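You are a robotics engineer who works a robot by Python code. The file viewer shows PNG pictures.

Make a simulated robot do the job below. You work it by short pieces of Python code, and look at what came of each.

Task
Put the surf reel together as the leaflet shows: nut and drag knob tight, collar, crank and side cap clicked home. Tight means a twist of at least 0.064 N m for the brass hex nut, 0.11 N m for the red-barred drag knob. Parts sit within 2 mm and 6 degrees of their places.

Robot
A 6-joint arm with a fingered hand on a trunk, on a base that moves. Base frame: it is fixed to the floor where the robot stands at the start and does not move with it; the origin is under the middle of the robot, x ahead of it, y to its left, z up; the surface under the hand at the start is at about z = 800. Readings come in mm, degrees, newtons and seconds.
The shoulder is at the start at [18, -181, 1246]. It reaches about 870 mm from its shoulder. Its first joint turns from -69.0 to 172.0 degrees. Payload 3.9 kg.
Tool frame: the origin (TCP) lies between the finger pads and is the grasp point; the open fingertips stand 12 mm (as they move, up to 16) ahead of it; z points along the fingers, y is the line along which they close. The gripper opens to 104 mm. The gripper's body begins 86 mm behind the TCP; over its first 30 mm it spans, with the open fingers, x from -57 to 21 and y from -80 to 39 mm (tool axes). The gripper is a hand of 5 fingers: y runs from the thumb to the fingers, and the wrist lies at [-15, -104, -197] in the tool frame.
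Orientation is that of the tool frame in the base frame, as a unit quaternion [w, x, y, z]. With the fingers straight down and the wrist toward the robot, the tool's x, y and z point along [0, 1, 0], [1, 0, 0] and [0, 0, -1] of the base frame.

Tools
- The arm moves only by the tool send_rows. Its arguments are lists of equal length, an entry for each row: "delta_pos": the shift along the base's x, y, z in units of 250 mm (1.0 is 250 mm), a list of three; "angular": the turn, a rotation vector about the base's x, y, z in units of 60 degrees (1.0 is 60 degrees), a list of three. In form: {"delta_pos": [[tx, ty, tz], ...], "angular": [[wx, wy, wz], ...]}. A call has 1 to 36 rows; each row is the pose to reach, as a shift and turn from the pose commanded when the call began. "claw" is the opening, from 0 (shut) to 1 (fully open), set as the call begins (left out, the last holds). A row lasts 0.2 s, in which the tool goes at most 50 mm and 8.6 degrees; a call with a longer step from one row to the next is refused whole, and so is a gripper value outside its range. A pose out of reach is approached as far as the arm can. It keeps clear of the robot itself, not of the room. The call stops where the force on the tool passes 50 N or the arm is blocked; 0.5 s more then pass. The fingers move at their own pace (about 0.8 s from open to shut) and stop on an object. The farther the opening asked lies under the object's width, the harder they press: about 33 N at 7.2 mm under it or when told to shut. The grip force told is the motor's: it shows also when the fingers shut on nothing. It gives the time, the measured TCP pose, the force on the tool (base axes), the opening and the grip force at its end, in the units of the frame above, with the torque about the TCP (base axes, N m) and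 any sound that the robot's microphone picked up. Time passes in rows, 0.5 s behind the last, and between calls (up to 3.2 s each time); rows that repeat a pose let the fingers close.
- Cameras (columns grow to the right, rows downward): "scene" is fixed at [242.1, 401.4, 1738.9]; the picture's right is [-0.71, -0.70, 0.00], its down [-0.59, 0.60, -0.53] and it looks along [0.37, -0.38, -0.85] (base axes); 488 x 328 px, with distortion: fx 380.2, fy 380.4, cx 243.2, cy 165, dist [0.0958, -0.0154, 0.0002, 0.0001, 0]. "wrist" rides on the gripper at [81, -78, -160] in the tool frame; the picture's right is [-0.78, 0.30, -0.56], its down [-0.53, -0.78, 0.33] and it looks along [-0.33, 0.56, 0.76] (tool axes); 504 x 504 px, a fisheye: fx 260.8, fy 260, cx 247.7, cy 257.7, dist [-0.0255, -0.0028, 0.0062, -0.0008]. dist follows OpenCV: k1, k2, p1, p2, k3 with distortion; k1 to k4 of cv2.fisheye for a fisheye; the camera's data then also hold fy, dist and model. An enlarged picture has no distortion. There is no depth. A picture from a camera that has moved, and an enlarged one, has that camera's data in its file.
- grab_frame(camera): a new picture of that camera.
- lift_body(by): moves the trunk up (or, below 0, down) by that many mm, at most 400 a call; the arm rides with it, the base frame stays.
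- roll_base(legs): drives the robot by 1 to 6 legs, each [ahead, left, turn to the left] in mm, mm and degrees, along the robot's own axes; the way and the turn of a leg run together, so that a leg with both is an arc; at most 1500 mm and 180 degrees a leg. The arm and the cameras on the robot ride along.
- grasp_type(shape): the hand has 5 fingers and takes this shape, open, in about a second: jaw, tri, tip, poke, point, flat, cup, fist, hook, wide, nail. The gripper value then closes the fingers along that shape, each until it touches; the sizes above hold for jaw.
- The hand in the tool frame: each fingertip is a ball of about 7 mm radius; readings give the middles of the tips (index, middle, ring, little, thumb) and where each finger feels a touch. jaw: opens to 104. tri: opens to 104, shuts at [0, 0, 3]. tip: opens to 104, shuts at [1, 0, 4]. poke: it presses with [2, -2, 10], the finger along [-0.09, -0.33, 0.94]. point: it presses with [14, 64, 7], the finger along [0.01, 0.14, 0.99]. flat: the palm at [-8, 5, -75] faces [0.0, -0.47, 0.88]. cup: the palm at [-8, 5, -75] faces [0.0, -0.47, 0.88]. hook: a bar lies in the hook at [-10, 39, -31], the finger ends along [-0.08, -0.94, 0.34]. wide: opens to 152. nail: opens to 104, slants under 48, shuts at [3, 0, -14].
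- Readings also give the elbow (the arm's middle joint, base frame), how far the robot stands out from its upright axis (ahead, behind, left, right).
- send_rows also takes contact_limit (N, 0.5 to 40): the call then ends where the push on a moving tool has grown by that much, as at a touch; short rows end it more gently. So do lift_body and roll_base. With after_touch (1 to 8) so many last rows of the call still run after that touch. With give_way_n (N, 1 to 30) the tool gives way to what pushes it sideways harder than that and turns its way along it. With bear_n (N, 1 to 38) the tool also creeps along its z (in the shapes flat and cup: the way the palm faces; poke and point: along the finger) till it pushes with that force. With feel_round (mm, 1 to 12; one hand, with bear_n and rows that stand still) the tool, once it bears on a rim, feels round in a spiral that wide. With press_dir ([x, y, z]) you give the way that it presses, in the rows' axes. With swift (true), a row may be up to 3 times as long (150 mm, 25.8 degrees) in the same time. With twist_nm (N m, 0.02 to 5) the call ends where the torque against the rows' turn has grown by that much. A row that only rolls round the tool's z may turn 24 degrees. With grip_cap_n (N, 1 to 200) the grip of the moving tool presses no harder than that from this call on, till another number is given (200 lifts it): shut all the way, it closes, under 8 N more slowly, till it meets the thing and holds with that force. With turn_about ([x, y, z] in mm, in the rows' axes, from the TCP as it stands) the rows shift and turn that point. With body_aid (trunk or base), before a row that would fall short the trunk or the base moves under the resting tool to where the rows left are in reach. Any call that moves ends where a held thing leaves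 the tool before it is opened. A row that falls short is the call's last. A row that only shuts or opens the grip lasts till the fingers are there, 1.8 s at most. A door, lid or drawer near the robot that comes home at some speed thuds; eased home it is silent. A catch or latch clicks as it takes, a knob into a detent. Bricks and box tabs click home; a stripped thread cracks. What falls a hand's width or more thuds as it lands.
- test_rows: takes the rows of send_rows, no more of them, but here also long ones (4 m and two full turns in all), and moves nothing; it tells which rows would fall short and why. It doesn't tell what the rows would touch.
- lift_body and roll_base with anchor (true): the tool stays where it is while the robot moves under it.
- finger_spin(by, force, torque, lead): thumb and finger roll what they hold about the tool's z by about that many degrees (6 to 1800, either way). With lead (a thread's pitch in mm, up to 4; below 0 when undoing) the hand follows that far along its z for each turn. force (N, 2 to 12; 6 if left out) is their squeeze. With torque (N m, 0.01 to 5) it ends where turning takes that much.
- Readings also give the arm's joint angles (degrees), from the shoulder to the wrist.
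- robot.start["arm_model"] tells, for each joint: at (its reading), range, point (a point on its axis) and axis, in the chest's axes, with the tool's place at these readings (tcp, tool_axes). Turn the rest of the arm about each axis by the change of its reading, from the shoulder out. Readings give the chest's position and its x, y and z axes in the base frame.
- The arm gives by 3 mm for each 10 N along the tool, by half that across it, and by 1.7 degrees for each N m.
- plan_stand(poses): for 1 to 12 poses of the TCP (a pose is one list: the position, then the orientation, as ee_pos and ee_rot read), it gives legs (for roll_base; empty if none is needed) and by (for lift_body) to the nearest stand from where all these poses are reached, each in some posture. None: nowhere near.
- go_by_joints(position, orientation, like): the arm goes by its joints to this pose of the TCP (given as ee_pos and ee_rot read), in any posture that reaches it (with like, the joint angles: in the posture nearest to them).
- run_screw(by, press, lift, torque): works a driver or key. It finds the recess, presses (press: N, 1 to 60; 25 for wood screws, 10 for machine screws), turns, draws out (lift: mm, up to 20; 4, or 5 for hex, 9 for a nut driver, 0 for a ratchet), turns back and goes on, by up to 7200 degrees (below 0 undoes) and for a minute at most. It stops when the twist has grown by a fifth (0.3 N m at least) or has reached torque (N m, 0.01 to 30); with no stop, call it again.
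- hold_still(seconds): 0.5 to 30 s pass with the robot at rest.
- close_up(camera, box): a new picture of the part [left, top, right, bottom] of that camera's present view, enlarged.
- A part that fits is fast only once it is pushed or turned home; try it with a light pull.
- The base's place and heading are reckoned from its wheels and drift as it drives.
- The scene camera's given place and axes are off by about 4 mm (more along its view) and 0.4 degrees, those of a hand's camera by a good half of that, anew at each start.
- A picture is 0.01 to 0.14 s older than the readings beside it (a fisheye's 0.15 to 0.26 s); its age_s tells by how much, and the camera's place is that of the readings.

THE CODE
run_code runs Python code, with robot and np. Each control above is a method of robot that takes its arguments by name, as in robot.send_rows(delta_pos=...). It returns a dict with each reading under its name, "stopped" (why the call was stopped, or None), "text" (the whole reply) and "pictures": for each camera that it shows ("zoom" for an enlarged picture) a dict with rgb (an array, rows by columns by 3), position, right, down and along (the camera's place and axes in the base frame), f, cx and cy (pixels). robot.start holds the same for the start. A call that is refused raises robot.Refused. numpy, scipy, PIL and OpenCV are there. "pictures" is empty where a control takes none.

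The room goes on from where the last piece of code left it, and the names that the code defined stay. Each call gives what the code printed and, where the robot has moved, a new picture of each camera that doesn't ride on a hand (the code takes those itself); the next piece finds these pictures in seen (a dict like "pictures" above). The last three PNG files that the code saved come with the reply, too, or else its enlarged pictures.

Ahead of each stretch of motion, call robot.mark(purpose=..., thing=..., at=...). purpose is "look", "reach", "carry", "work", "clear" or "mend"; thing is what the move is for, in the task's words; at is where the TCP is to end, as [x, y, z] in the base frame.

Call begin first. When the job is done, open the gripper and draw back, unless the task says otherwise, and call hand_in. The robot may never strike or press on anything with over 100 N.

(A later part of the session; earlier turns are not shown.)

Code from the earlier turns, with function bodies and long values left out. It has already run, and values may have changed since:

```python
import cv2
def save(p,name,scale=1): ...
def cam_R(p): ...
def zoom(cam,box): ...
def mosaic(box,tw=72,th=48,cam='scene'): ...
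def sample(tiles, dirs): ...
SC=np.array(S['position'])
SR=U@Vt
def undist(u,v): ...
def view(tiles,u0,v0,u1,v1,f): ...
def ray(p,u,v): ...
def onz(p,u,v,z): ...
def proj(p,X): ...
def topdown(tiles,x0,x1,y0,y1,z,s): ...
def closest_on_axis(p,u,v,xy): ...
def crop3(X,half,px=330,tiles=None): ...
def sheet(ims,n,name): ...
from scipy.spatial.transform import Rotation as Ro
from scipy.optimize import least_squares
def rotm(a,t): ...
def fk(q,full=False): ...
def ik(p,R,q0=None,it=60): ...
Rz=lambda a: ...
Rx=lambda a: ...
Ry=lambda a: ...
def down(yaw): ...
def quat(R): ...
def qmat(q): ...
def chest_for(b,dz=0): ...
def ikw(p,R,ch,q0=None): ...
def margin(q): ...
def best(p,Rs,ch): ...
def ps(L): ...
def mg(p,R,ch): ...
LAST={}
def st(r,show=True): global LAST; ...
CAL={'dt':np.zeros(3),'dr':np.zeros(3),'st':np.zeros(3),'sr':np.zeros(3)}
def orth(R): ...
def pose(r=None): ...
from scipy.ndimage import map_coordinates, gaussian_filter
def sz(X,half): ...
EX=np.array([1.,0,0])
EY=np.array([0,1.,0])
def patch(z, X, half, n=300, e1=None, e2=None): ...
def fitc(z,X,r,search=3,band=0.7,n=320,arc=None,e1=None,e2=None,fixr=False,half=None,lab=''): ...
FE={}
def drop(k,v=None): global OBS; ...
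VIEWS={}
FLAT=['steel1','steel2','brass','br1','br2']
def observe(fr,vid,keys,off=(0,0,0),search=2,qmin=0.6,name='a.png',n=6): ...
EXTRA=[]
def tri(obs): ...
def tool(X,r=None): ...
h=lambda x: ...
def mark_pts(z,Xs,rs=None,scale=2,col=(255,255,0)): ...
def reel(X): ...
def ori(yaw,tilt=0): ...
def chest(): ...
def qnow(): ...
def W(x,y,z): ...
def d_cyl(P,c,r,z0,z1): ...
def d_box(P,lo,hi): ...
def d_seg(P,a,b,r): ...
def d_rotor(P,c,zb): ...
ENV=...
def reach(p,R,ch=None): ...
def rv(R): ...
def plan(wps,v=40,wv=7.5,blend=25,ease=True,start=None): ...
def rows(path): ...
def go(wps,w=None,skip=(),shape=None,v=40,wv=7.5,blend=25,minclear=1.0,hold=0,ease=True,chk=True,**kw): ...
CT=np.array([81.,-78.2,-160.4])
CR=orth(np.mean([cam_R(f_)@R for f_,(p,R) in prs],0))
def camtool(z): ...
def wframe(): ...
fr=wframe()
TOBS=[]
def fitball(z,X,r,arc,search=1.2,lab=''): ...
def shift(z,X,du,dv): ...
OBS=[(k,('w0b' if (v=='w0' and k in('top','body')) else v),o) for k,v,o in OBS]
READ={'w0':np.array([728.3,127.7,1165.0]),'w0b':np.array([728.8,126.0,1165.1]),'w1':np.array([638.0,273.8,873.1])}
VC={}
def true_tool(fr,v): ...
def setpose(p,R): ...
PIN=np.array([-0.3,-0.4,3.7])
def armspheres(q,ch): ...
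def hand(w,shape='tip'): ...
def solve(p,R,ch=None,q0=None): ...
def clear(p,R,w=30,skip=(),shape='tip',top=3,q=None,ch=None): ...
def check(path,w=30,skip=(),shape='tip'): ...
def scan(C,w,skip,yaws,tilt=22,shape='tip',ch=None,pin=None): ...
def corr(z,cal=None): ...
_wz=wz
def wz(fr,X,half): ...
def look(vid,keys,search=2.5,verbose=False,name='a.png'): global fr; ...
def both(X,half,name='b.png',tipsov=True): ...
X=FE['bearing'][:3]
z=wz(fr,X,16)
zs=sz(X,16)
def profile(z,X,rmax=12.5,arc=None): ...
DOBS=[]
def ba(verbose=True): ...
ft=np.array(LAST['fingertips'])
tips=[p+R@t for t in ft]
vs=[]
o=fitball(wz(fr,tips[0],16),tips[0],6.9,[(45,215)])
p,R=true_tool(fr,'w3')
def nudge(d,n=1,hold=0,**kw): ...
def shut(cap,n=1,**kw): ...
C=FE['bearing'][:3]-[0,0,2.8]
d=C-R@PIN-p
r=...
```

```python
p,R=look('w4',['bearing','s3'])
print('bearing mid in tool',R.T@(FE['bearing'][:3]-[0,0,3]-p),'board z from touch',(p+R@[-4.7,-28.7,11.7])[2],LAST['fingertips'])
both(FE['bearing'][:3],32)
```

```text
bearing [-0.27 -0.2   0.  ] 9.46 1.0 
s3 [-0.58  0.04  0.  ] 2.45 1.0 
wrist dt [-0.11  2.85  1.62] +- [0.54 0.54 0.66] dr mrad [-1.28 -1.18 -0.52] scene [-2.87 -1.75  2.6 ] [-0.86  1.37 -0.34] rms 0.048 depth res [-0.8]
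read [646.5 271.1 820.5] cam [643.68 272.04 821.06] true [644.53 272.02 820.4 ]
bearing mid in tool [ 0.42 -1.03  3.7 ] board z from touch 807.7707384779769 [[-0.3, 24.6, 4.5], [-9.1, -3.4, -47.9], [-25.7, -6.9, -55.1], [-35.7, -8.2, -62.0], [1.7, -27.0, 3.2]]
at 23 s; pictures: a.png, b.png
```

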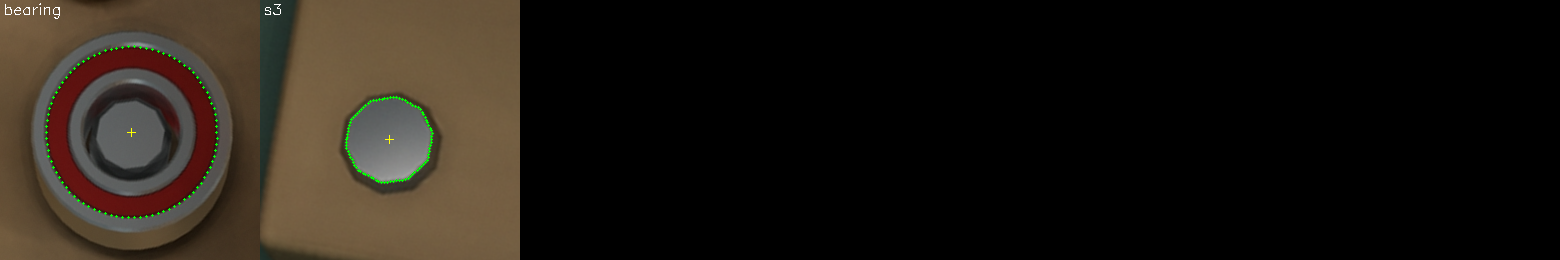

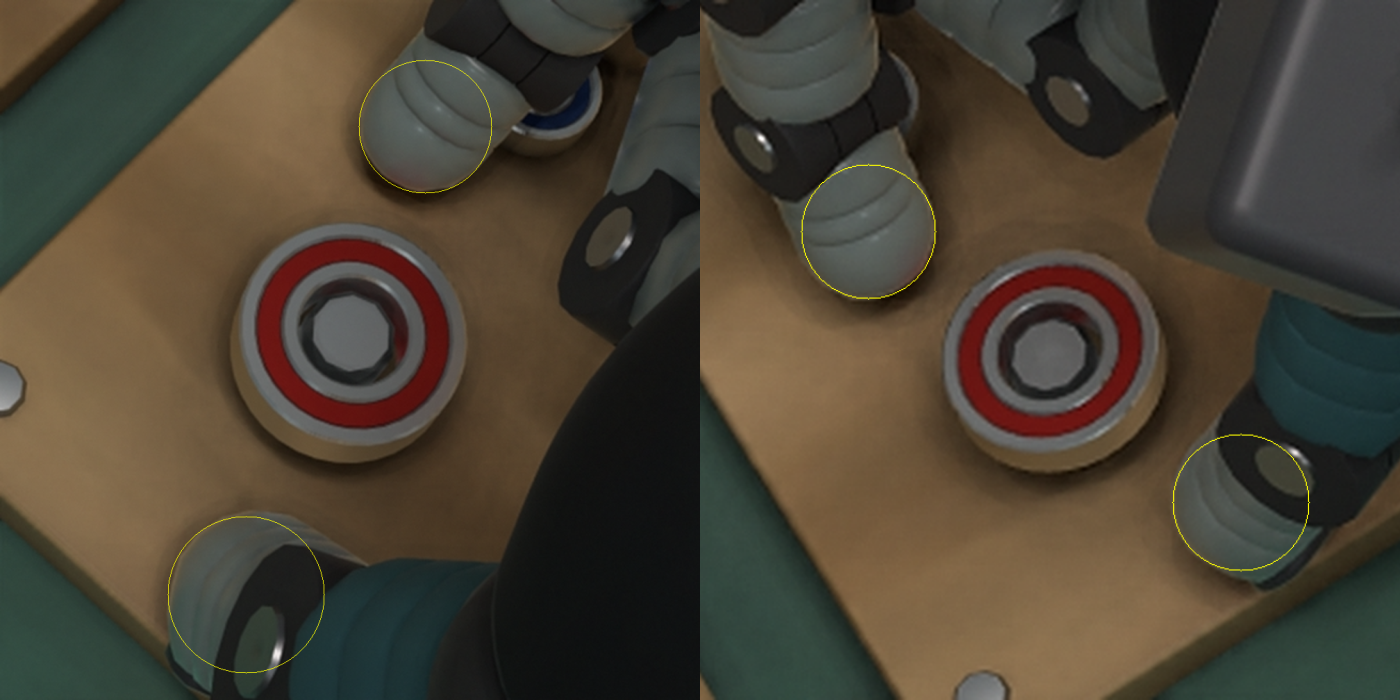

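```python
ZB=807.2
r=st(robot.send_rows(delta_pos=[[-0.3/250,0.3/250,1.3/250]]*5,angular=[[0,0,0]]*5,claw=0.0,grip_cap_n=8)); print(r['fingertips'])
```

```text
t 24.7 p [643.8 272.6 821.7] z [-0.065, 0.372, -0.926] yaw 10.0 F [0.2, -0.2, 0.6] T [0.0, 0.0, 0.02] w 16.1 gf 8.0  
   > mean force: [0.21, -0.14, 0.11]
   > touch: [[0.9, 9.2, 4.0], -, -, -, [0.2, -12.3, 2.1]]
   > joints allow a turn about the tool's z of: [90.0, -70.0]
   > stops so far: 1
[[1.3, 13.3, 3.3], [-9.2, -2.8, -51.4], [-24.7, -7.0, -61.1], [-36.3, -7.2, -66.3], [-0.1, -17.2, 3.3]]
at 25 s; pictures: scene
```

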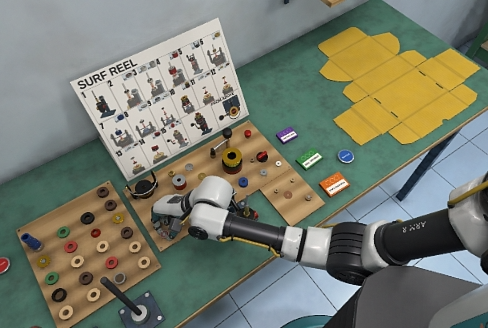

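```python
fr=wframe(); both(FE['bearing'][:3],26); print(fr['tool'][0])
```

```text
[644.41 272.87 822.15]
at 25 s; pictures: b.png
```

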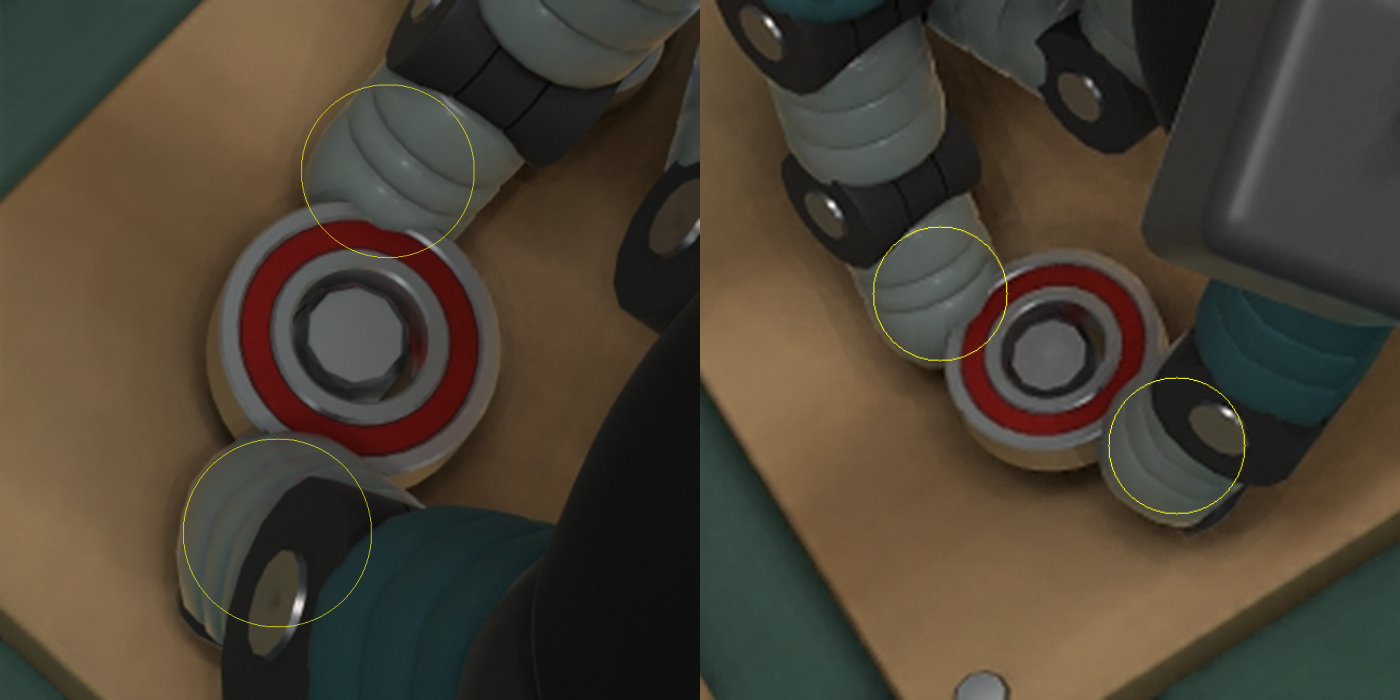

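```python
p,R=pose(); p=(p+fr['tool'][0])/2; setpose(p,R)
HELD=np.array([1.6,-1.5,0.5])   # centre of the held part's top face, tool frame
Rr=ori(-20,22); TOP=FE['top'][:3].copy()
ph=TOP+[0,0,6+6]-Rr@HELD
robot.mark(purpose='carry',thing='red bearing',at=ph.round().tolist())
wps=[(p+[0,0,70],None,35),(np.r_[ph[:2]+[45,55],1050],ori(-12,22),40),(ph+[0,0,14],Rr,10),(ph,Rr)]
path=plan(wps); check(path,18,('bearing',))
for pp,RR in path: print(pp,clear(pp,RR,18,('bearing',),top=1))
```

```text
rows 11 clear [(7.6, 'shaft', 'thumb', 10), (14.3, 'board', 'thumb', 0), (17.3, 'bluebear', 'fing0', 0), (35.7, 'post', 'wrist', 0)] jmargin 4.8 ikerr 0.1 dq 10
[644.1  272.74 840.73] [(23.4, 'shaft', 'wrist')]
[642.39 271.04 878.14] [(29.6, 'shaft', 'wrist')]
[631.2  259.92 911.94] [(39.2, 'shaft', 'wrist')]
[613.69 242.53 940.3 ] [(48.3, 'shaft', 'wrist')]
[596.   224.95 968.44] [(55.7, 'shaft', 'palm')]
[578.31 207.38 996.58] [(61.7, 'shaft', 'curl3')]
[ 560.5   189.63 1024.52] [(48.3, 'shaft', 'curl3')]
[ 539.17  166.56 1044.46] [(50.6, 'shaft', 'thumb')]
[ 515.26  138.   1046.63] [(24.8, 'shaft', 'thumb')]
[ 500.48  119.94 1041.88] [(16.0, 'shaft', 'thumb')]
[ 499.73  119.01 1030.85] [(7.6, 'shaft', 'thumb')]
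at 25 s; pictures: none, as the robot has not moved
```

```python
r=go(wps,skip=('bearing',),hold=1); del ENV['bearing']
```

```text
rows 12 clear [(6.9, 'shaft', 'thumb', 10), (14.3, 'board', 'thumb', 0), (18.0, 'bluebear', 'fing0', 0), (35.7, 'post', 'wrist', 0)] jmargin 4.8 ikerr 0.1 dq 10
t 28.4 p [ 500.4  117.3 1032.7] z [0.126, 0.35, -0.928] yaw -19.9 F [0.0, -0.3, -0.3] T [0.04, 0.02, 0.01] w 16.0 gf 8.0  
   > touch: [[2.4, 8.6, 4.8], -, -, -, [1.2, -12.1, 2.4]]
   > joints allow a turn about the tool's z of: [0.0, -50.0]
   > stops so far: 1
   err [ 0.67 -1.71  1.85] [-0.14  0.08  0.1 ]
at 28 s; pictures: scene
```

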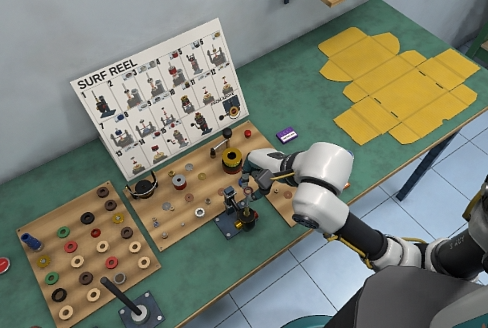

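```python
fr=wframe(); print(fr['tool'][0]); both(TOP+[0,0,2],30); save(wz(fr,TOP+[0,0,-50],75),'a.png',2)
```

```text
[ 499.6   117.13 1033.38]
at 28 s; pictures: b.png, a.png
```

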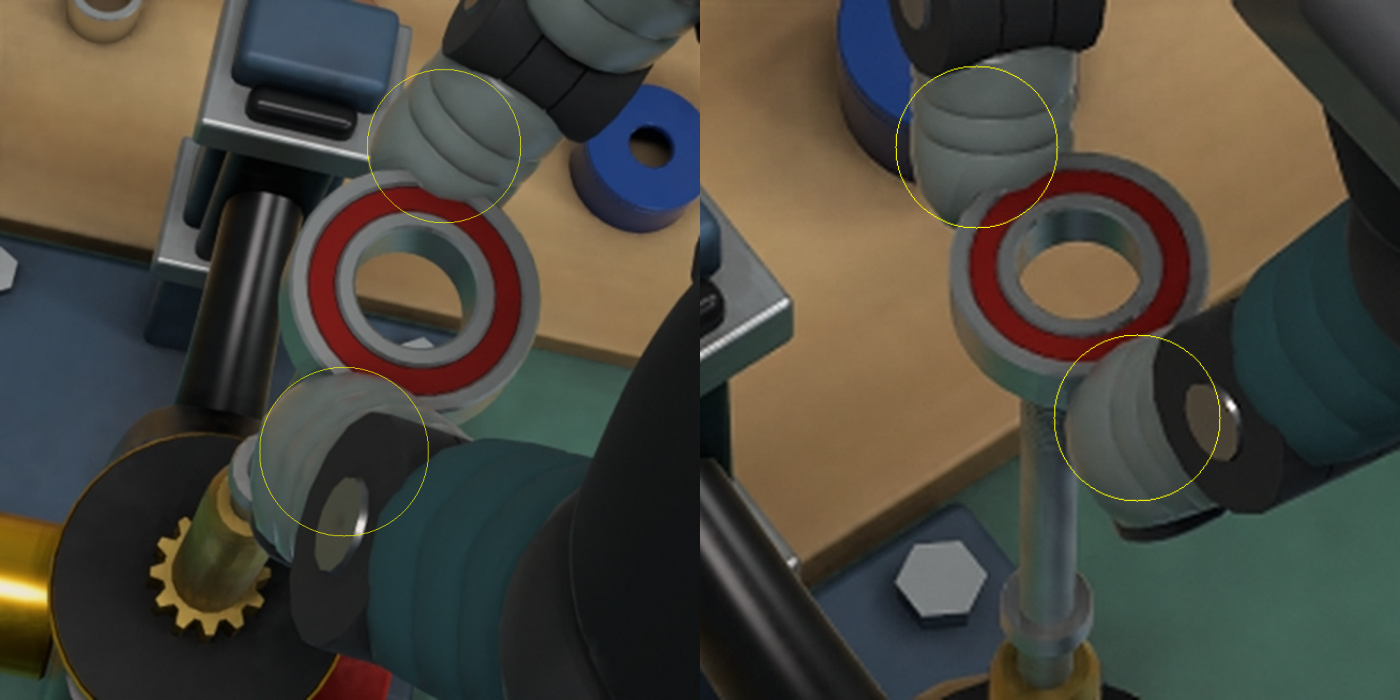

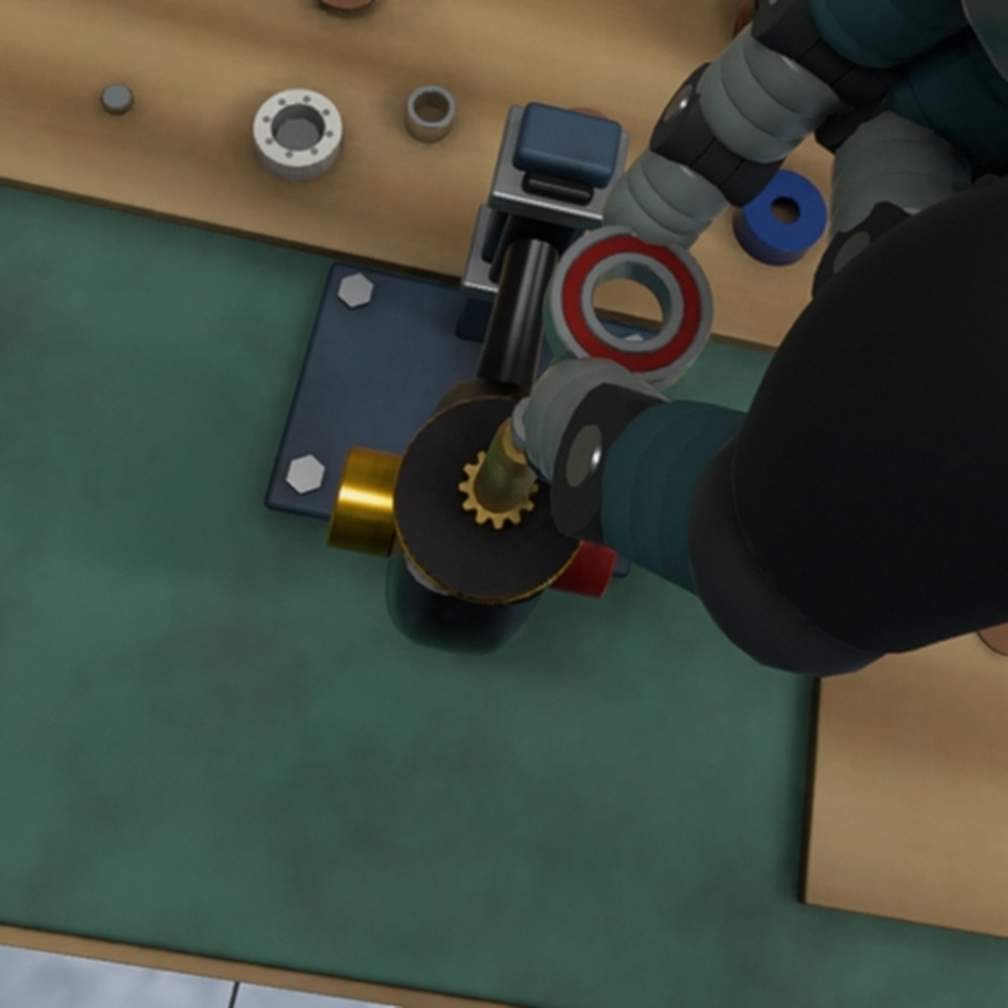

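```python
def fitc(z,X,r,search=3,band=0.7,n=320,arc=None,e1=None,e2=None,fixr=False,half=None,lab='',gmin=0.35):
    e1=-EY if e1 is None else e1; e2=-EX if e2 is None else e2
    half=half or r+search+2.5; s=n/2/half
    im=patch(z,X,half,n,e1,e2); f=np.sqrt(im.astype(np.float32)+8)
    sg=max(0.8,0.12*s)
    gx=np.stack([gaussian_filter(f[...,k],sg,order=(0,1)) for k in range(3)],-1); gy=np.stack([gaussian_filter(f[...,k],sg,order=(1,0)) for k in range(3)],-1)
    th=np.radians(np.arange(0,360,4.)) if arc is None else np.radians(np.concatenate([np.arange(a,b,3.) for a,b in arc]))
    cs,sn=np.cos(th),np.sin(th); c0=(n-1)/2
    def G(x,y):
        xi=np.clip(np.round(x).astype(int),0,n-1); yi=np.clip(np.round(y).astype(int),0,n-1)
        return np.linalg.norm(gx[yi,xi]*cs[:,None]+gy[yi,xi]*sn[:,None],axis=-1)
    o=np.arange(-search,search+1e-6,0.2 if search<6 else 0.35)*s; ox,oy=np.meshgrid(o,o); bestv=-1
    for rr in ([r] if fixr else [r-0.3,r,r+0.3]):
        sc=np.sqrt(G(c0+ox[...,None]+rr*s*cs,c0+oy[...,None]+rr*s*sn)).mean(-1)
        k=np.unravel_index(sc.argmax(),sc.shape)
        if sc[k]>bestv: bestv=sc[k]; p=np.array([c0+ox[k],c0+oy[k],rr*s])
    for bd in (band,band*0.6):
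        t=np.linspace(-bd,bd,29)*s
        x=p[0]+(p[2]+t[:,None])*cs; y=p[1]+(p[2]+t[:,None])*sn
        GX=np.stack([map_coordinates(gx[...,k],[y,x],order=1) for k in range(3)],-1); GY=np.stack([map_coordinates(gy[...,k],[y,x],order=1) for k in range(3)],-1)
        g=np.linalg.norm(GX*cs[:,None]+GY*sn[:,None],axis=-1); gt=np.linalg.norm(-GX*sn[:,None]+GY*cs[:,None],axis=-1)
        k=g.argmax(0); j=np.arange(len(th)); ok=(k>0)&(k<28)&(g[k,j]>0.2*np.median(g[k,j]))&(g[k,j]*s>gmin*2)&(gt[k,j]<0.45*g[k,j])
        px,py=x[k,j][ok],y[k,j][ok]
        if ok.sum()<8: px=x[14,:3];py=y[14,:3]; fun=lambda q:np.full(3,9.*s); break
        fun=lambda q:np.hypot(px-q[0],py-q[1])-(r*s if fixr else q[2])
        p=least_squares(fun,p,loss='cauchy',f_scale=0.08*s).x
    res=fun(p)/s
    C=np.array(X,float)+(p[0]-c0)/s*e1+(p[1]-c0)/s*e2
    vis=im.copy()
    for a,b,e in zip(px,py,res): cv2.circle(vis,(int(round(a)),int(round(b))),1,(0,255,0) if abs(e)<0.2 else (255,0,255),-1)
    cv2.drawMarker(vis,(int(round(p[0])),int(round(p[1]))),(255,255,0),cv2.MARKER_CROSS,8,1)
    cv2.putText(vis,lab,(3,14),0,0.5,(255,255,255),1)
    cam={k:v for k,v in z.items() if k!='rgb'}
    E=np.array(X,float)+((px-c0)/s)[:,None]*e1+((py-c0)/s)[:,None]*e2
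    return {'C':C,'r':p[2]/s,'q':float((np.abs(res)<0.2).sum()/len(th)),'vis':vis,'uv':proj(corr(z),C)[0],'cam':cam,'dist':np.linalg.norm(C-corr(z)['position']),'E':E,'O':corr(z)['position']}
def circ3(os_,r,free_r=True):
    # joint 3D circle from edge points of several views
    def fun(x):
        n=np.array([x[3],x[4],1.]); n/=np.linalg.norm(n); out=[]
        for o in os_:
            D=o['E']-o['O']; t=((x[:3]-o['O'])@n)/(D@n); Q=o['O']+D*t[:,None]; out.append(np.linalg.norm(Q-x[:3],axis=1)-x[5])
        return np.r_[np.concatenate(out),(x[5]-r)*(0.3 if free_r else 10),x[3:5]*0.5]
    s=least_squares(fun,np.r_[np.mean([o['C'] for o in os_],0),0,0,r],loss='cauchy',f_scale=0.08); return s.x
def held(r,guess,search=2.5,arcw=None,arcs=None,name='b.png',band=0.5):
    X=np.array(guess,float); zw_=wz(fr,X,r+search+6); zs_=sz(X,r+search+6)
    for it in range(2):
        a=fitc(zw_,X,r,search=search if it==0 else 0.6,band=band,n=420,arc=arcw,half=r+5); b=fitc(zs_,X,r,search=search if it==0 else 0.6,band=band,n=420,arc=arcs,half=r+5)
        X,e=tri([(zw_,*a['uv']),(zs_,*b['uv'])])
    x=circ3([a,b],r); sheet([a['vis'],b['vis']],2,name); p,R=pose()
    print('held centre',X,'gap',round(e,2),'r',round(a['r'],2),round(b['r'],2),'q',round(a['q'],2),round(b['q'],2),'| joint',x[:3],'tilt deg',np.degrees(x[3:5]),'r',round(x[5],2),'| tool',R.T@(X-p),'| off axis',X[:2]-FE['top'][:2],'above tip',round(X[2]-FE['top'][2],1))
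    return X,x
p,R=look('w5',['body','clutch','sleeve','bluecap','s3','br3','bluebear','steel2'])
X,x=held(9.3,p+R@HELD)
```

```text
body [0.25 0.56 0.  ] 19.33 0.57 REJ
clutch [0.46 0.52 0.  ] 12.53 0.98 
sleeve [0.44 0.48 0.  ] 7.07 0.88 
bluecap [0.46 0.34 0.  ] 13.41 0.73 
s3 [0.06 0.33 0.  ] 2.9 1.0 
br3 [0.48 0.46 0.  ] 12.07 0.9 
bluebear [0.4  0.52 0.  ] 5.79 0.91 
steel2 [0.46 0.52 0.  ] 11.93 0.77 
wrist dt [-0.09  3.05  1.7 ] +- [0.53 0.5  0.63] dr mrad [-0.93 -1.3   0.23] scene [-2.59 -1.41  1.91] [-1.1   1.16 -0.82] rms 0.048 depth res [-0.8]
read [ 500.4  117.3 1032.7] cam [ 499.6   117.13 1033.38] true [ 499.65  116.95 1033.23]
held centre [ 499.45  117.72 1030.9 ] gap 0.02 r 9.44 9.3 q 0.83 0.82 | joint [ 499.31  117.82 1031.25] tilt deg [ 1.71 -1.23] r 9.43 | tool [-0.26 -0.45  2.41] | off axis [ 0.45 -3.62] above tip 12.0
at 28 s; pictures: a.png, b.png
```

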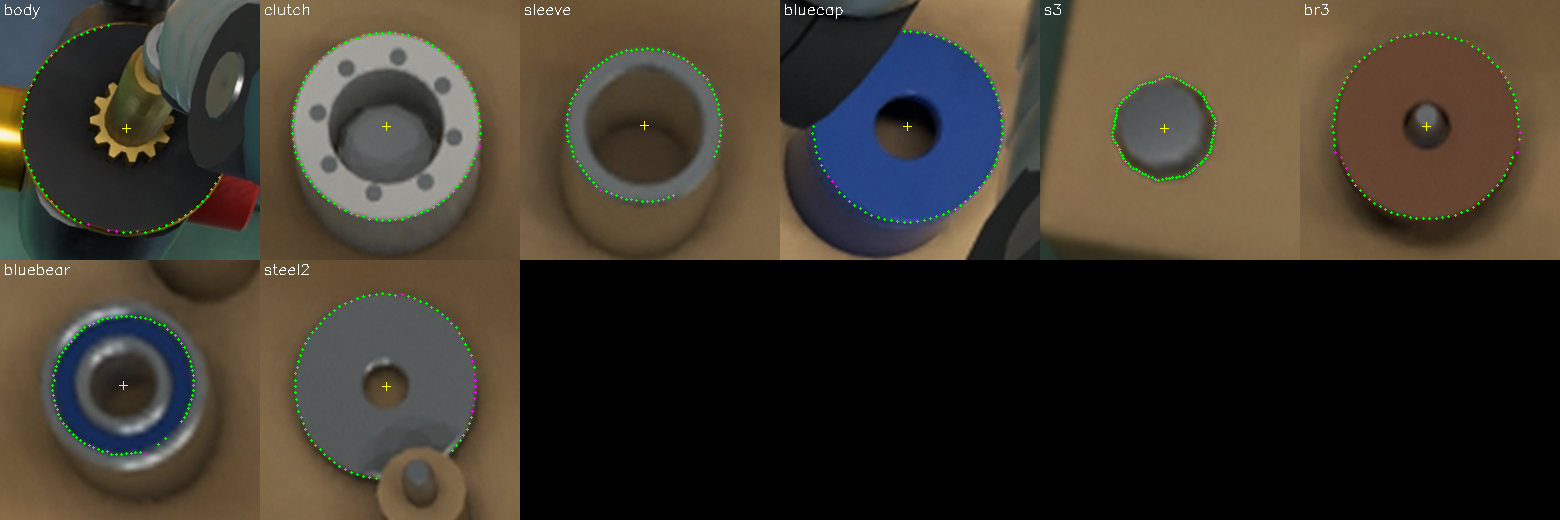

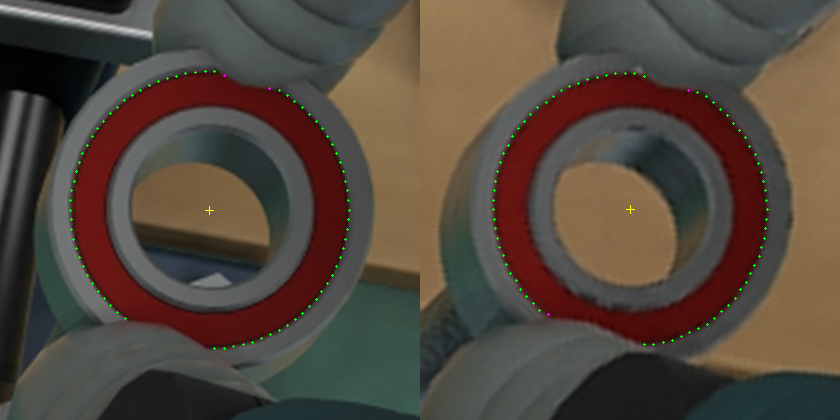

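```python
def observe(fr,vid,keys,off=(0,0,0),search=2,qmin=0.45,name='a.png',n=6):
    vs=[]; VIEWS[vid]=fr['tool']; msg=[]
    for k in keys:
        X=FE[k][:3]+np.array(off); r_=FE[k][3]
        uv=proj(corr(fr),X)[0]
        if np.hypot(uv[0]-250,uv[1]-255)>275 or uv.min()<8 or uv.max()>496: continue
        o=fitc(wz(fr,X,r_+search+5),X,r_,search=search,lab=k,n=200,band=0.5); vs.append(o['vis'])
        ok=o['q']>=qmin and abs(o['r']-r_)<0.45
        msg.append('%s(%.1f,%.1f r%.2f q%.1f%s)'%(k,*(o['C']-X)[:2],o['r'],o['q'],'' if ok else ' REJ'))
        drop(k,vid); del o['vis']
        if ok: OBS.append((k,vid,o))
    print(' '.join(msg))
    if vs: sheet(vs,min(8,len(vs)),name)
FE['body'][3]=19.3
p,R=look('w5',['body','clutch','sleeve','bluecap','br3','bluebear','steel2'])
X,x=held(9.3,X,search=1)
AXy=FE['top'][:2].copy(); d=np.r_[AXy-X[:2],0]
robot.mark(purpose='carry',thing='red bearing',at=(p+d+[0,0,927-X[2]]).round().tolist())
r=go([(p+d+[0,0,-3],None,2),(p+d+[0,0,985-X[2]],None)],v=14,skip=('shaft',),hold=1)
```

```text
body(-0.3,0.2 r19.56 q0.5) clutch(0.0,0.1 r12.50 q1.0) sleeve(-0.0,0.0 r7.07 q0.9) bluecap(-0.0,-0.0 r13.35 q0.7) br3(0.0,-0.0 r12.04 q0.9) bluebear(0.0,-0.0 r5.78 q0.9) steel2(0.0,-0.0 r11.91 q0.8)
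wrist dt [-0.03  3.18  1.65] +- [0.52 0.47 0.63] dr mrad [-0.53 -1.27  0.91] scene [-2.9  -0.75  1.57] [-1.51  0.71 -1.5 ] rms 0.049 depth res [-0.8]
read [ 500.4  117.3 1032.7] cam [ 499.6   117.13 1033.38] true [ 499.78  116.87 1033.24]
held centre [ 499.89  117.34 1029.46] gap 0.2 r 9.51 9.33 q 0.84 0.81 | joint [ 499.7   117.45 1029.74] tilt deg [ 3.02 -0.06] r 9.38 | tool [-0.96 -0.05  3.68] | off axis [ 1.07 -4.18] above tip 10.6
rows 6 clear [(58.0, 'body', 'fing0', 4), (61.7, 'post', 'fing0', 4), (67.0, 'stem', 'fing0', 4), (88.0, 'hubs', 'fing0', 4)] jmargin 6.2 ikerr 0.1 dq 3
Traceback (most recent call last):
  File "code49", line 20, in <module>
    r=go([(p+d+[0,0,-3],None,2),(p+d+[0,0,985-X[2]],None)],v=14,skip=('shaft',),hold=1)
  File "code23", line 8, in go
    assert 'every row is in reach' in t,t
           ^^^^^^^^^^^^^^^^^^^^^^^^^^^^
AssertionError: would fall short: row 2, 3, 4 (row 2: the arm would meet the robot's body; short by 11.0 mm and 0.0 degrees; another posture of the arm reaches the last pose; with body_aid the robot looks for a place from which the rows are in reach)
fingertips at the last pose, as now bent (base frame): [[512.0, 120.0, 983.0], [486.0, 94.0, 1037.0], [479.0, 79.0, 1038.0], [472.0, 68.0, 1037.0], [483.0, 130.0, 983.0]]
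at 28 s; pictures: scene, a.png, b.png
```

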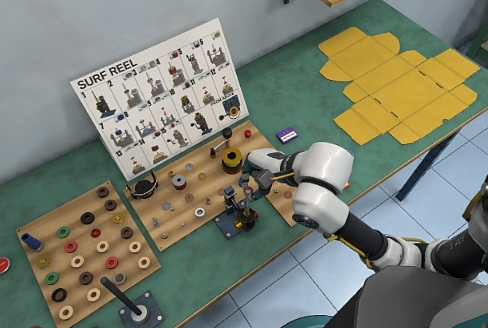

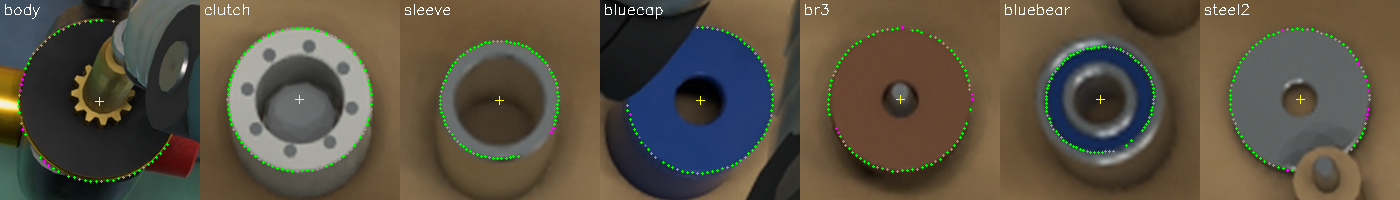

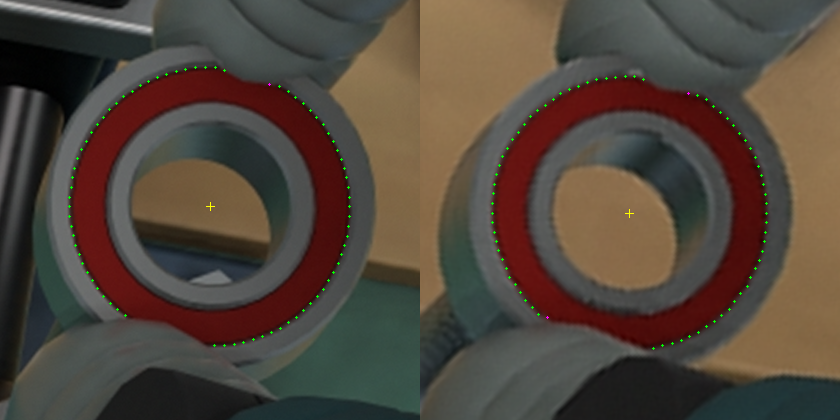

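```python
HT=R.T@(X-p)
p,R=look('w6',['body','top','clutch','sleeve','bluecap','br3','bluebear','steel2'])
X,x=held(9.3,p+R@HT); both(X,40,'c.png')
```

```text
body(-0.1,0.2 r19.56 q0.5) top(-1.8,-0.8 r1.34 q0.4 REJ) clutch(0.1,0.2 r12.51 q1.0) sleeve(0.1,0.2 r7.07 q0.8) bluecap(0.1,0.1 r13.35 q0.8) br3(0.1,0.2 r12.06 q0.9) bluebear(0.0,0.3 r5.78 q0.9) steel2(0.1,0.3 r11.87 q0.8)
wrist dt [-0.    3.23  1.64] +- [0.52 0.46 0.62] dr mrad [-0.4  -1.28  1.19] scene [-2.96 -0.53  1.52] [-1.66  0.61 -1.71] rms 0.047 depth res [-0.8]
read [ 499.78  116.87 1033.24] cam [ 499.6   117.13 1033.38] true [ 499.75  116.91 1033.21]
held centre [ 499.92  117.33 1029.31] gap 0.21 r 9.52 9.33 q 0.83 0.79 | joint [ 499.68  117.48 1029.68] tilt deg [ 2.85 -0.32] r 9.39 | tool [-1.02  0.02  3.78] | off axis [ 1.13 -4.24] above tip 10.5
at 28 s; pictures: a.png, b.png, c.png
```

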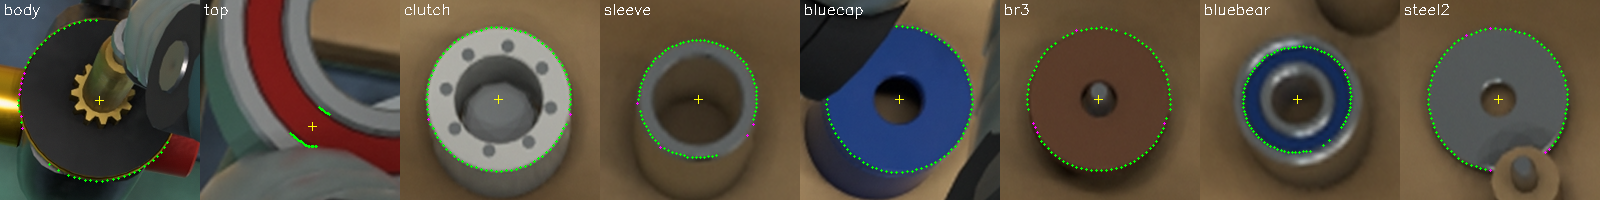

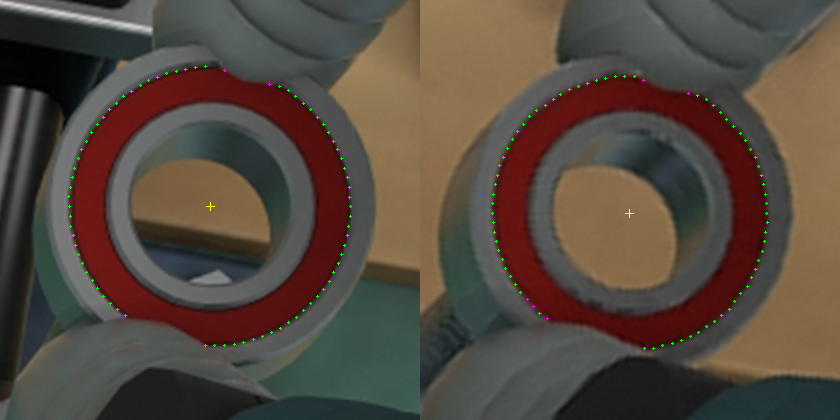

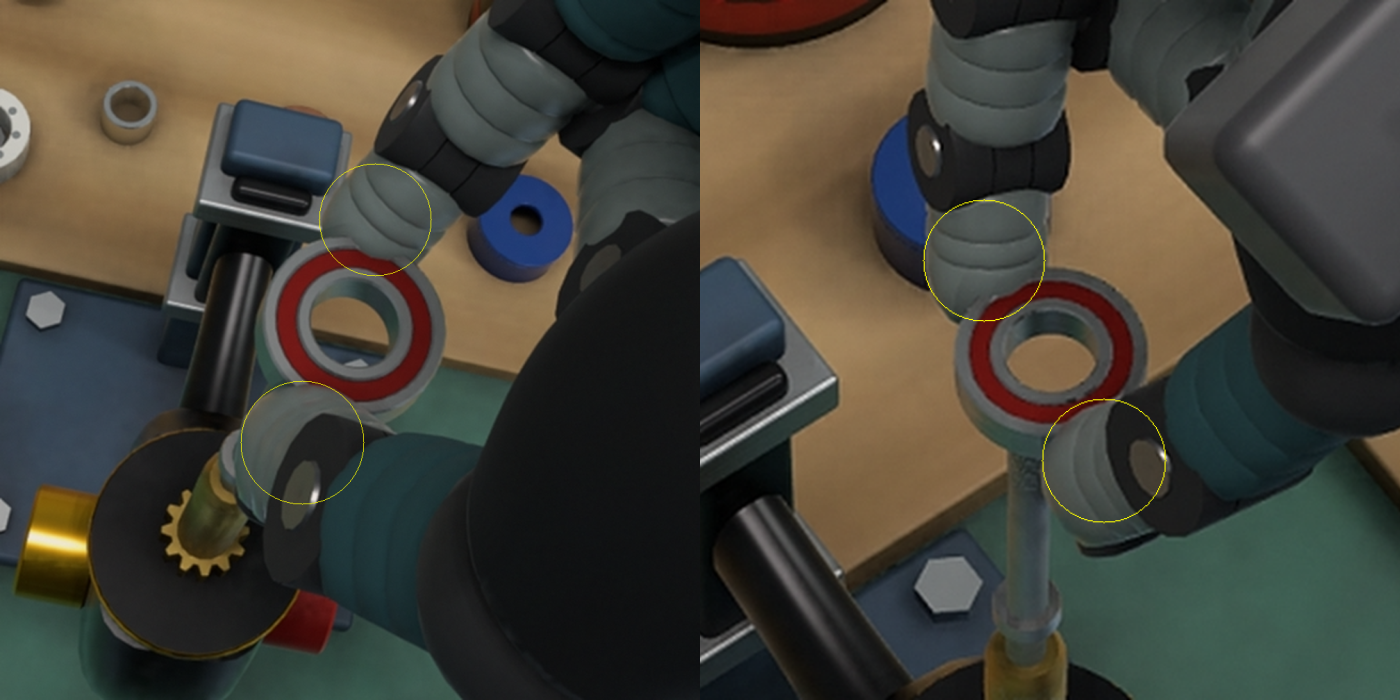

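```python
OBS=[o for o in OBS if o[1]!='w6' and not(o[0]=='body' and o[1]=='w5')]; READ.pop('w6'); VC.pop('w6')
fr['vid']='w5'; ba(False); p,R=true_tool(fr,'w5'); setpose(p,R)
def inhand(o,ymid):
    p,R=pose(); a=R.T@(o['O']-p); b=R.T@(o['C']-p); return a+(b-a)*(ymid-a[1])/(b[1]-a[1])
o=fitc(wz(fr,X,18),X,9.3,search=2,band=0.5); HT=inhand(o,-1.6); print(HT,p+R@HT-FE['top'][:3])
def trial(path):
    t=robot.test_rows(**rows(path))['text'].split('\n')[0]; return t[:170]
for y in (-15,-10,-5,0,5,10,15,20,30):
    Rr=ori(y,22); top=FE['top'][:3]; a=top+[0,0,10]-Rr@HT; b=np.r_[a[:2],930]
    path=plan([(a,Rr,1),(b,Rr)],v=20); print(y,trial(path),solve(a,Rr)[0].round(),solve(b,Rr)[0].round())
```

```text
wrist dt [-0.09  3.06  1.7 ] +- [0.53 0.5  0.63] dr mrad [-0.89 -1.3   0.29] scene [-2.58 -1.35  1.94] [-1.12  1.18 -0.88] rms 0.049 depth res [-0.8]
[ 0.97 -1.6  -0.04] [-0.52 -3.03 14.67]
-15 every row is in reach [ -8.   8. 138.  -6. -91.  53.] [-16.   5. 125.  -9. -69.  55.]
-10 every row is in reach [ -9.  14. 139.   1. -89.  54.] [-17.   9. 126.  -3. -68.  52.]
-5 every row is in reach [-11.  20. 140.   8. -86.  55.] [-18.  13. 126.   2. -67.  50.]
0 every row is in reach [-13.  27. 140.  14. -82.  56.] [-18.  17. 126.   8. -65.  47.]
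5 every row is in reach [-15.  35. 139.  20. -77.  57.] [-18.  21. 126.  13. -64.  44.]
10 every row is in reach [-17.  42. 139.  26. -71.  58.] [-19.  25. 126.  19. -62.  41.]
15 every row is in reach [-19.  49. 138.  31. -65.  58.] [-19.  28. 125.  25. -61.  38.]
20 every row is in reach [-20.  55. 137.  36. -59.  56.] [-18.  32. 124.  31. -59.  34.]
30 every row is in reach [-21.  64. 134.  48. -50.  48.] [-17.  37. 122.  43. -58.  24.]
at 28 s; pictures: scene, 264_zoom.png
```

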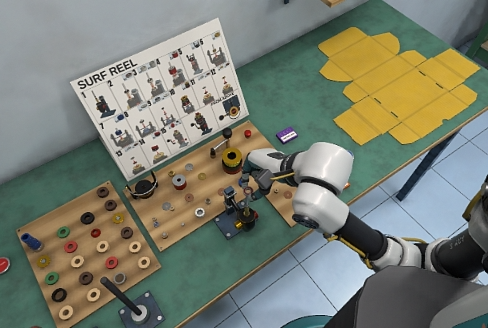

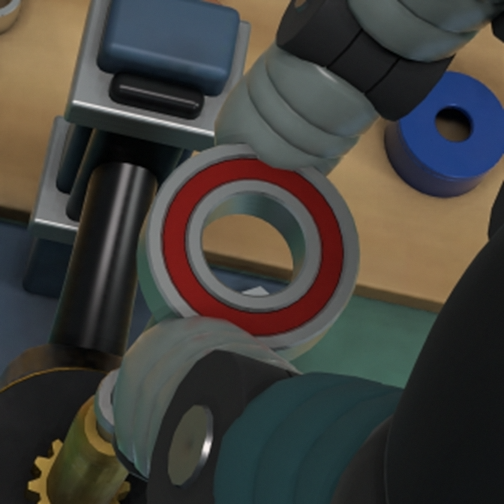

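```python
Rr=ori(20,22); a=FE['top'][:3]+[0,0,11]-Rr@HT
r=go([(a,Rr)],skip=('shaft',),hold=1)
```

```text
rows 8 clear [(96.4, 'post', 'fing0', 6), (98.8, 'body', 'thumb', 6), (107.0, 'board', 'forearm', 0), (107.8, 'stem', 'fing0', 6)] jmargin 3.9 ikerr 0.1 dq 11
t 30.6 p [ 501.1  120.9 1025.9] z [-0.127, 0.355, -0.926] yaw 20.0 F [-0.4, -0.8, -0.6] T [-0.01, -0.04, 0.02] w 16.0 gf 8.2  
   > touch: [[0.7, 8.8, 4.3], -, -, -, [1.0, -10.6, 2.6]]
   > joints allow a turn about the tool's z of: [40.0, -10.0]
   > stops so far: 1
   err [ 0.3  -0.16 -3.64] [ 0.19 -0.03 -0.02]
at 31 s; pictures: scene
```

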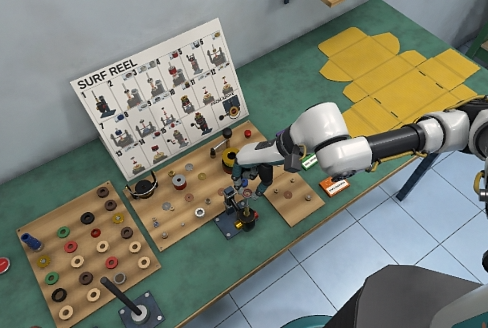

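```python
def lateral(o,P):
    # sideways offset of a ray from the vertical line through P, and the direction it is measured in
    d=o['C']-o['O']; n=np.array([-d[1],d[0]]); n/=np.linalg.norm(n); return float(n@(o['C'][:2]-P[:2])),n
def heldw(r,HT,ymid=None,search=2.5,name='b.png',arcw=None,arcs=None,scene=True,band=0.5):
    p,R=pose(); X=p+R@HT
    if ymid is None: ymid=(LAST['fingertips'][0][1]-7+LAST['fingertips'][4][1]+8)/2
    a=fitc(wz(fr,X,r+search+6),X,r,search=search,band=band,n=420,half=r+6,arc=arcw); H=inhand(a,ymid); X=p+R@H; vs=[a['vis']]
    print('ymid',round(ymid,2),'in hand',H,'r at that depth',round(a['r']*np.linalg.norm(X-a['O'])/a['dist'],2),'q',round(a['q'],2),'OFF',X-FE['top'][:3])
    if scene:
        b=fitc(sz(X,r+search+6),X,r,search=search,band=band,n=420,half=r+6,arc=arcs); vs.append(b['vis'])
        T,e=tri([({**a['cam']},*a['uv']),({**b['cam']},*b['uv'])])
        print('  scene at that height OFF',b['C']-FE['top'][:3],'q',round(b['q'],2),'r',round(b['r'],2),'| triangulated',T-FE['top'][:3],'gap',round(e,2),'tilt',np.degrees(circ3([a,b],r)[3:5]))
    sheet(vs,2,name); return H,X
p,R=look('w6',['clutch','sleeve','bluecap','br3','bluebear','steel2','s3','br1','brass'])
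HT,X=heldw(9.3,HT); both(X,30,'c.png')
```

```text
clutch(1.0,1.2 r12.49 q0.6) sleeve(2.1,1.7 r6.72 q0.4 REJ) bluecap(2.5,-0.9 r13.09 q0.0 REJ) br3(1.1,1.4 r11.72 q0.3 REJ) bluebear(0.9,1.0 r5.88 q0.8) steel2(1.1,1.2 r11.91 q0.7) s3(1.0,1.0 r2.88 q1.0) br1(-2.1,1.9 r11.80 q0.1 REJ) brass(-2.5,0.4 r11.33 q0.1 REJ)
wrist dt [0.02 3.06 1.6 ] +- [0.51 0.47 0.63] dr mrad [-0.8  -1.29  0.58] scene [-2.27 -1.24  1.5 ] [-1.21  1.14 -1.11] rms 0.051 depth res [-0.9]
read [ 501.1  120.9 1025.9] cam [ 500.88  121.77 1027.59] true [ 500.47  121.   1027.13]
ymid -1.05 in hand [ 0.6  -1.05  0.8 ] r at that depth 9.36 q 0.84 OFF [ 0.18 -0.14  7.39]
  scene at that height OFF [-0.11 -0.61  7.39] q 0.8 r 9.28 | triangulated [-0.4 -0.2  8.5] gap 0.11 tilt [ 0.19 -0.1 ]
at 31 s; pictures: a.png, b.png, c.png
```

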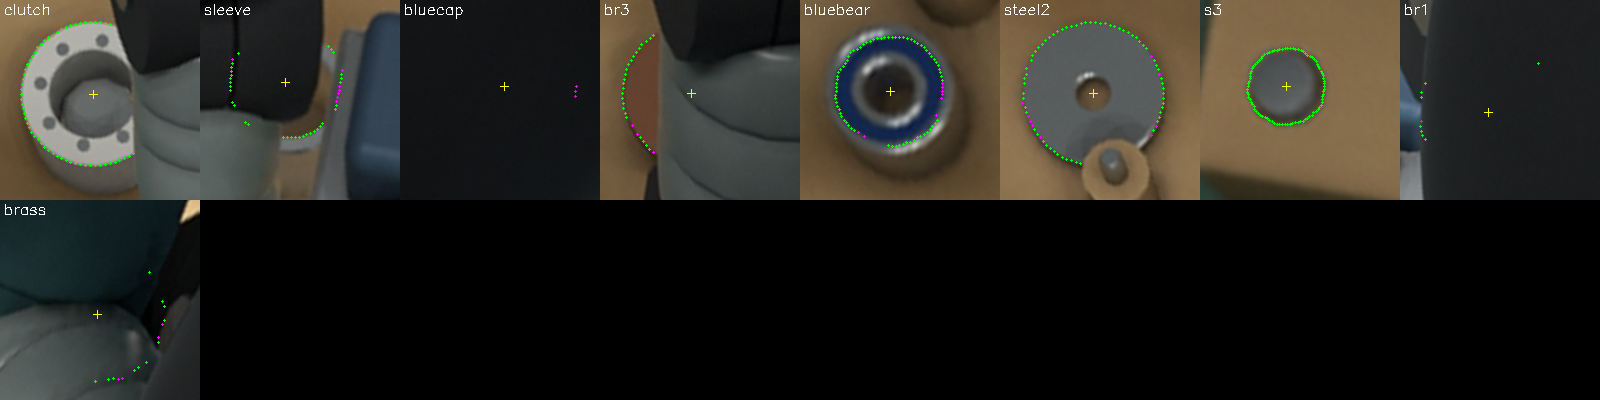

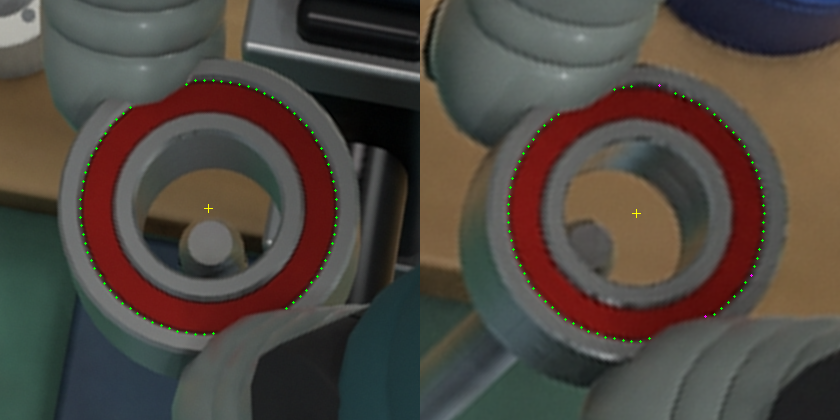

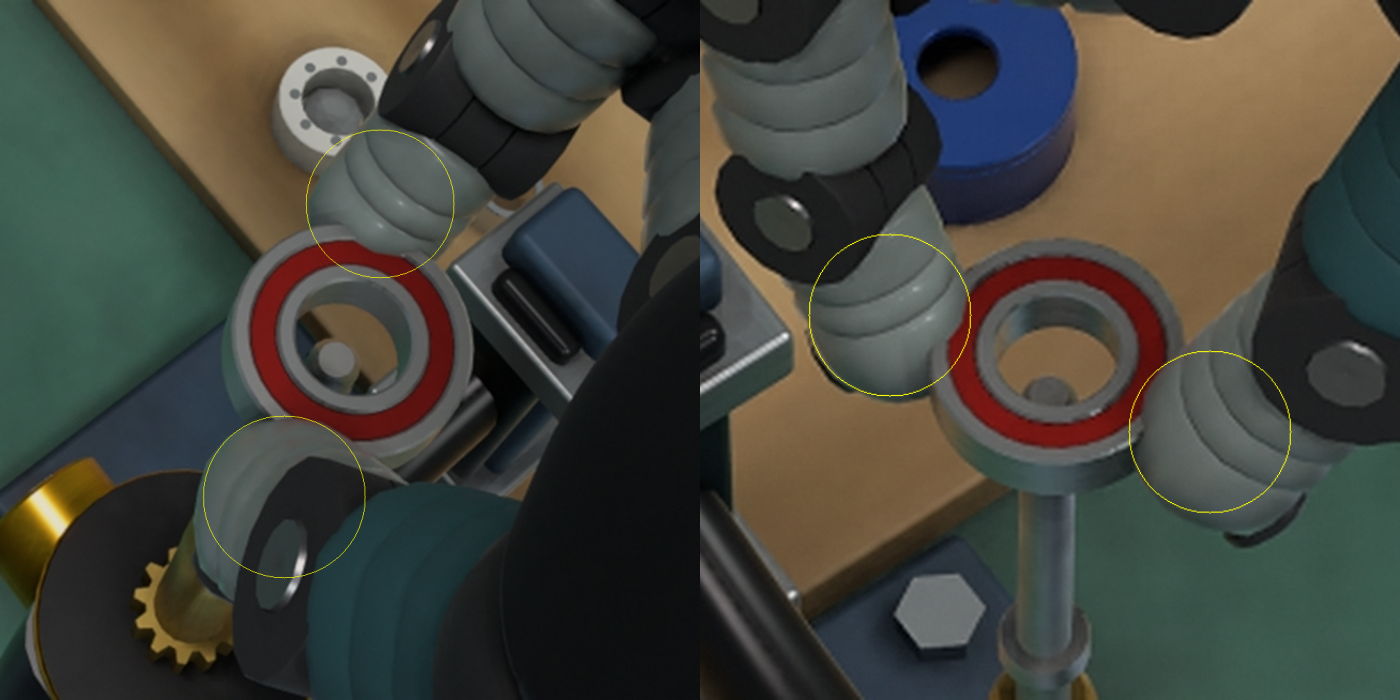

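```python
r=go([(p+[0.1,0.3,982-X[2]],None)],v=14,skip=('shaft',),hold=1)
```

```text
rows 6 clear [(51.7, 'body', 'thumb', 4), (57.9, 'post', 'fing0', 4), (60.8, 'stem', 'fing0', 4), (81.4, 'hubs', 'thumb', 4)] jmargin 7.3 ikerr 0.2 dq 5
t 31.9 p [498.2 120.6 981.5] z [-0.126, 0.357, -0.926] yaw 20.0 F [-0.7, 0.0, -0.9] T [0.03, 0.01, -0.01] w 16.0 gf 7.7  
   > touch: [[1.0, 8.7, 4.3], -, -, -, [1.1, -11.0, 2.9]]
   > joints allow a turn about the tool's z of: [60.0, -130.0]
   > stops so far: 1
   err [-2.37 -0.7  -1.02] [ 0.04 -0.05  0.09]
at 32 s; pictures: scene
```

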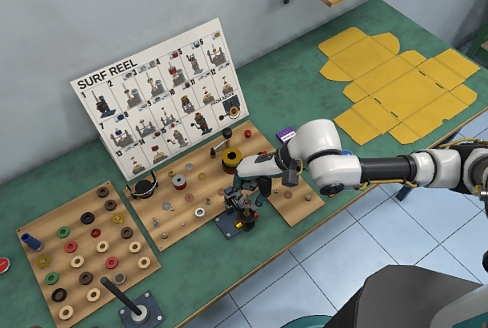

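```python
p,R=look('w7',['top','clutch','bluebear','steel2','s3','br3','sleeve'])
HT,X=heldw(9.3,HT); both(X+[0,0,10],42,'c.png')
```

```text
top(-0.1,1.3 r1.72 q0.9) clutch(-1.1,1.1 r12.40 q0.8) bluebear(-1.5,0.6 r5.76 q0.8) steel2(-1.6,1.0 r11.94 q0.7) s3(-1.3,0.3 r2.86 q1.0) br3(-1.4,1.1 r11.99 q0.4 REJ) sleeve(3.0,1.4 r6.63 q0.2 REJ)
wrist dt [0.08 2.79 1.53] +- [0.51 0.45 0.62] dr mrad [-1.62 -1.45  0.06] scene [-2.33 -1.43  1.78] [-1.09  1.33 -0.7 ] rms 0.053 depth res [-0.8]
read [498.2 120.6 981.5] cam [499.28 123.07 983.4 ] true [499.27 121.75 983.92]
ymid -1.05 in hand [ 0.55 -1.05  0.82] r at that depth 9.38 q 0.72 OFF [ -0.97   0.6  -36.02]
  scene at that height OFF [ -1.87   0.87 -36.02] q 0.68 r 9.46 | triangulated [ -1.37   0.67 -36.18] gap 0.44 tilt [-7.91 -0.96]
at 32 s; pictures: a.png, b.png, c.png
```

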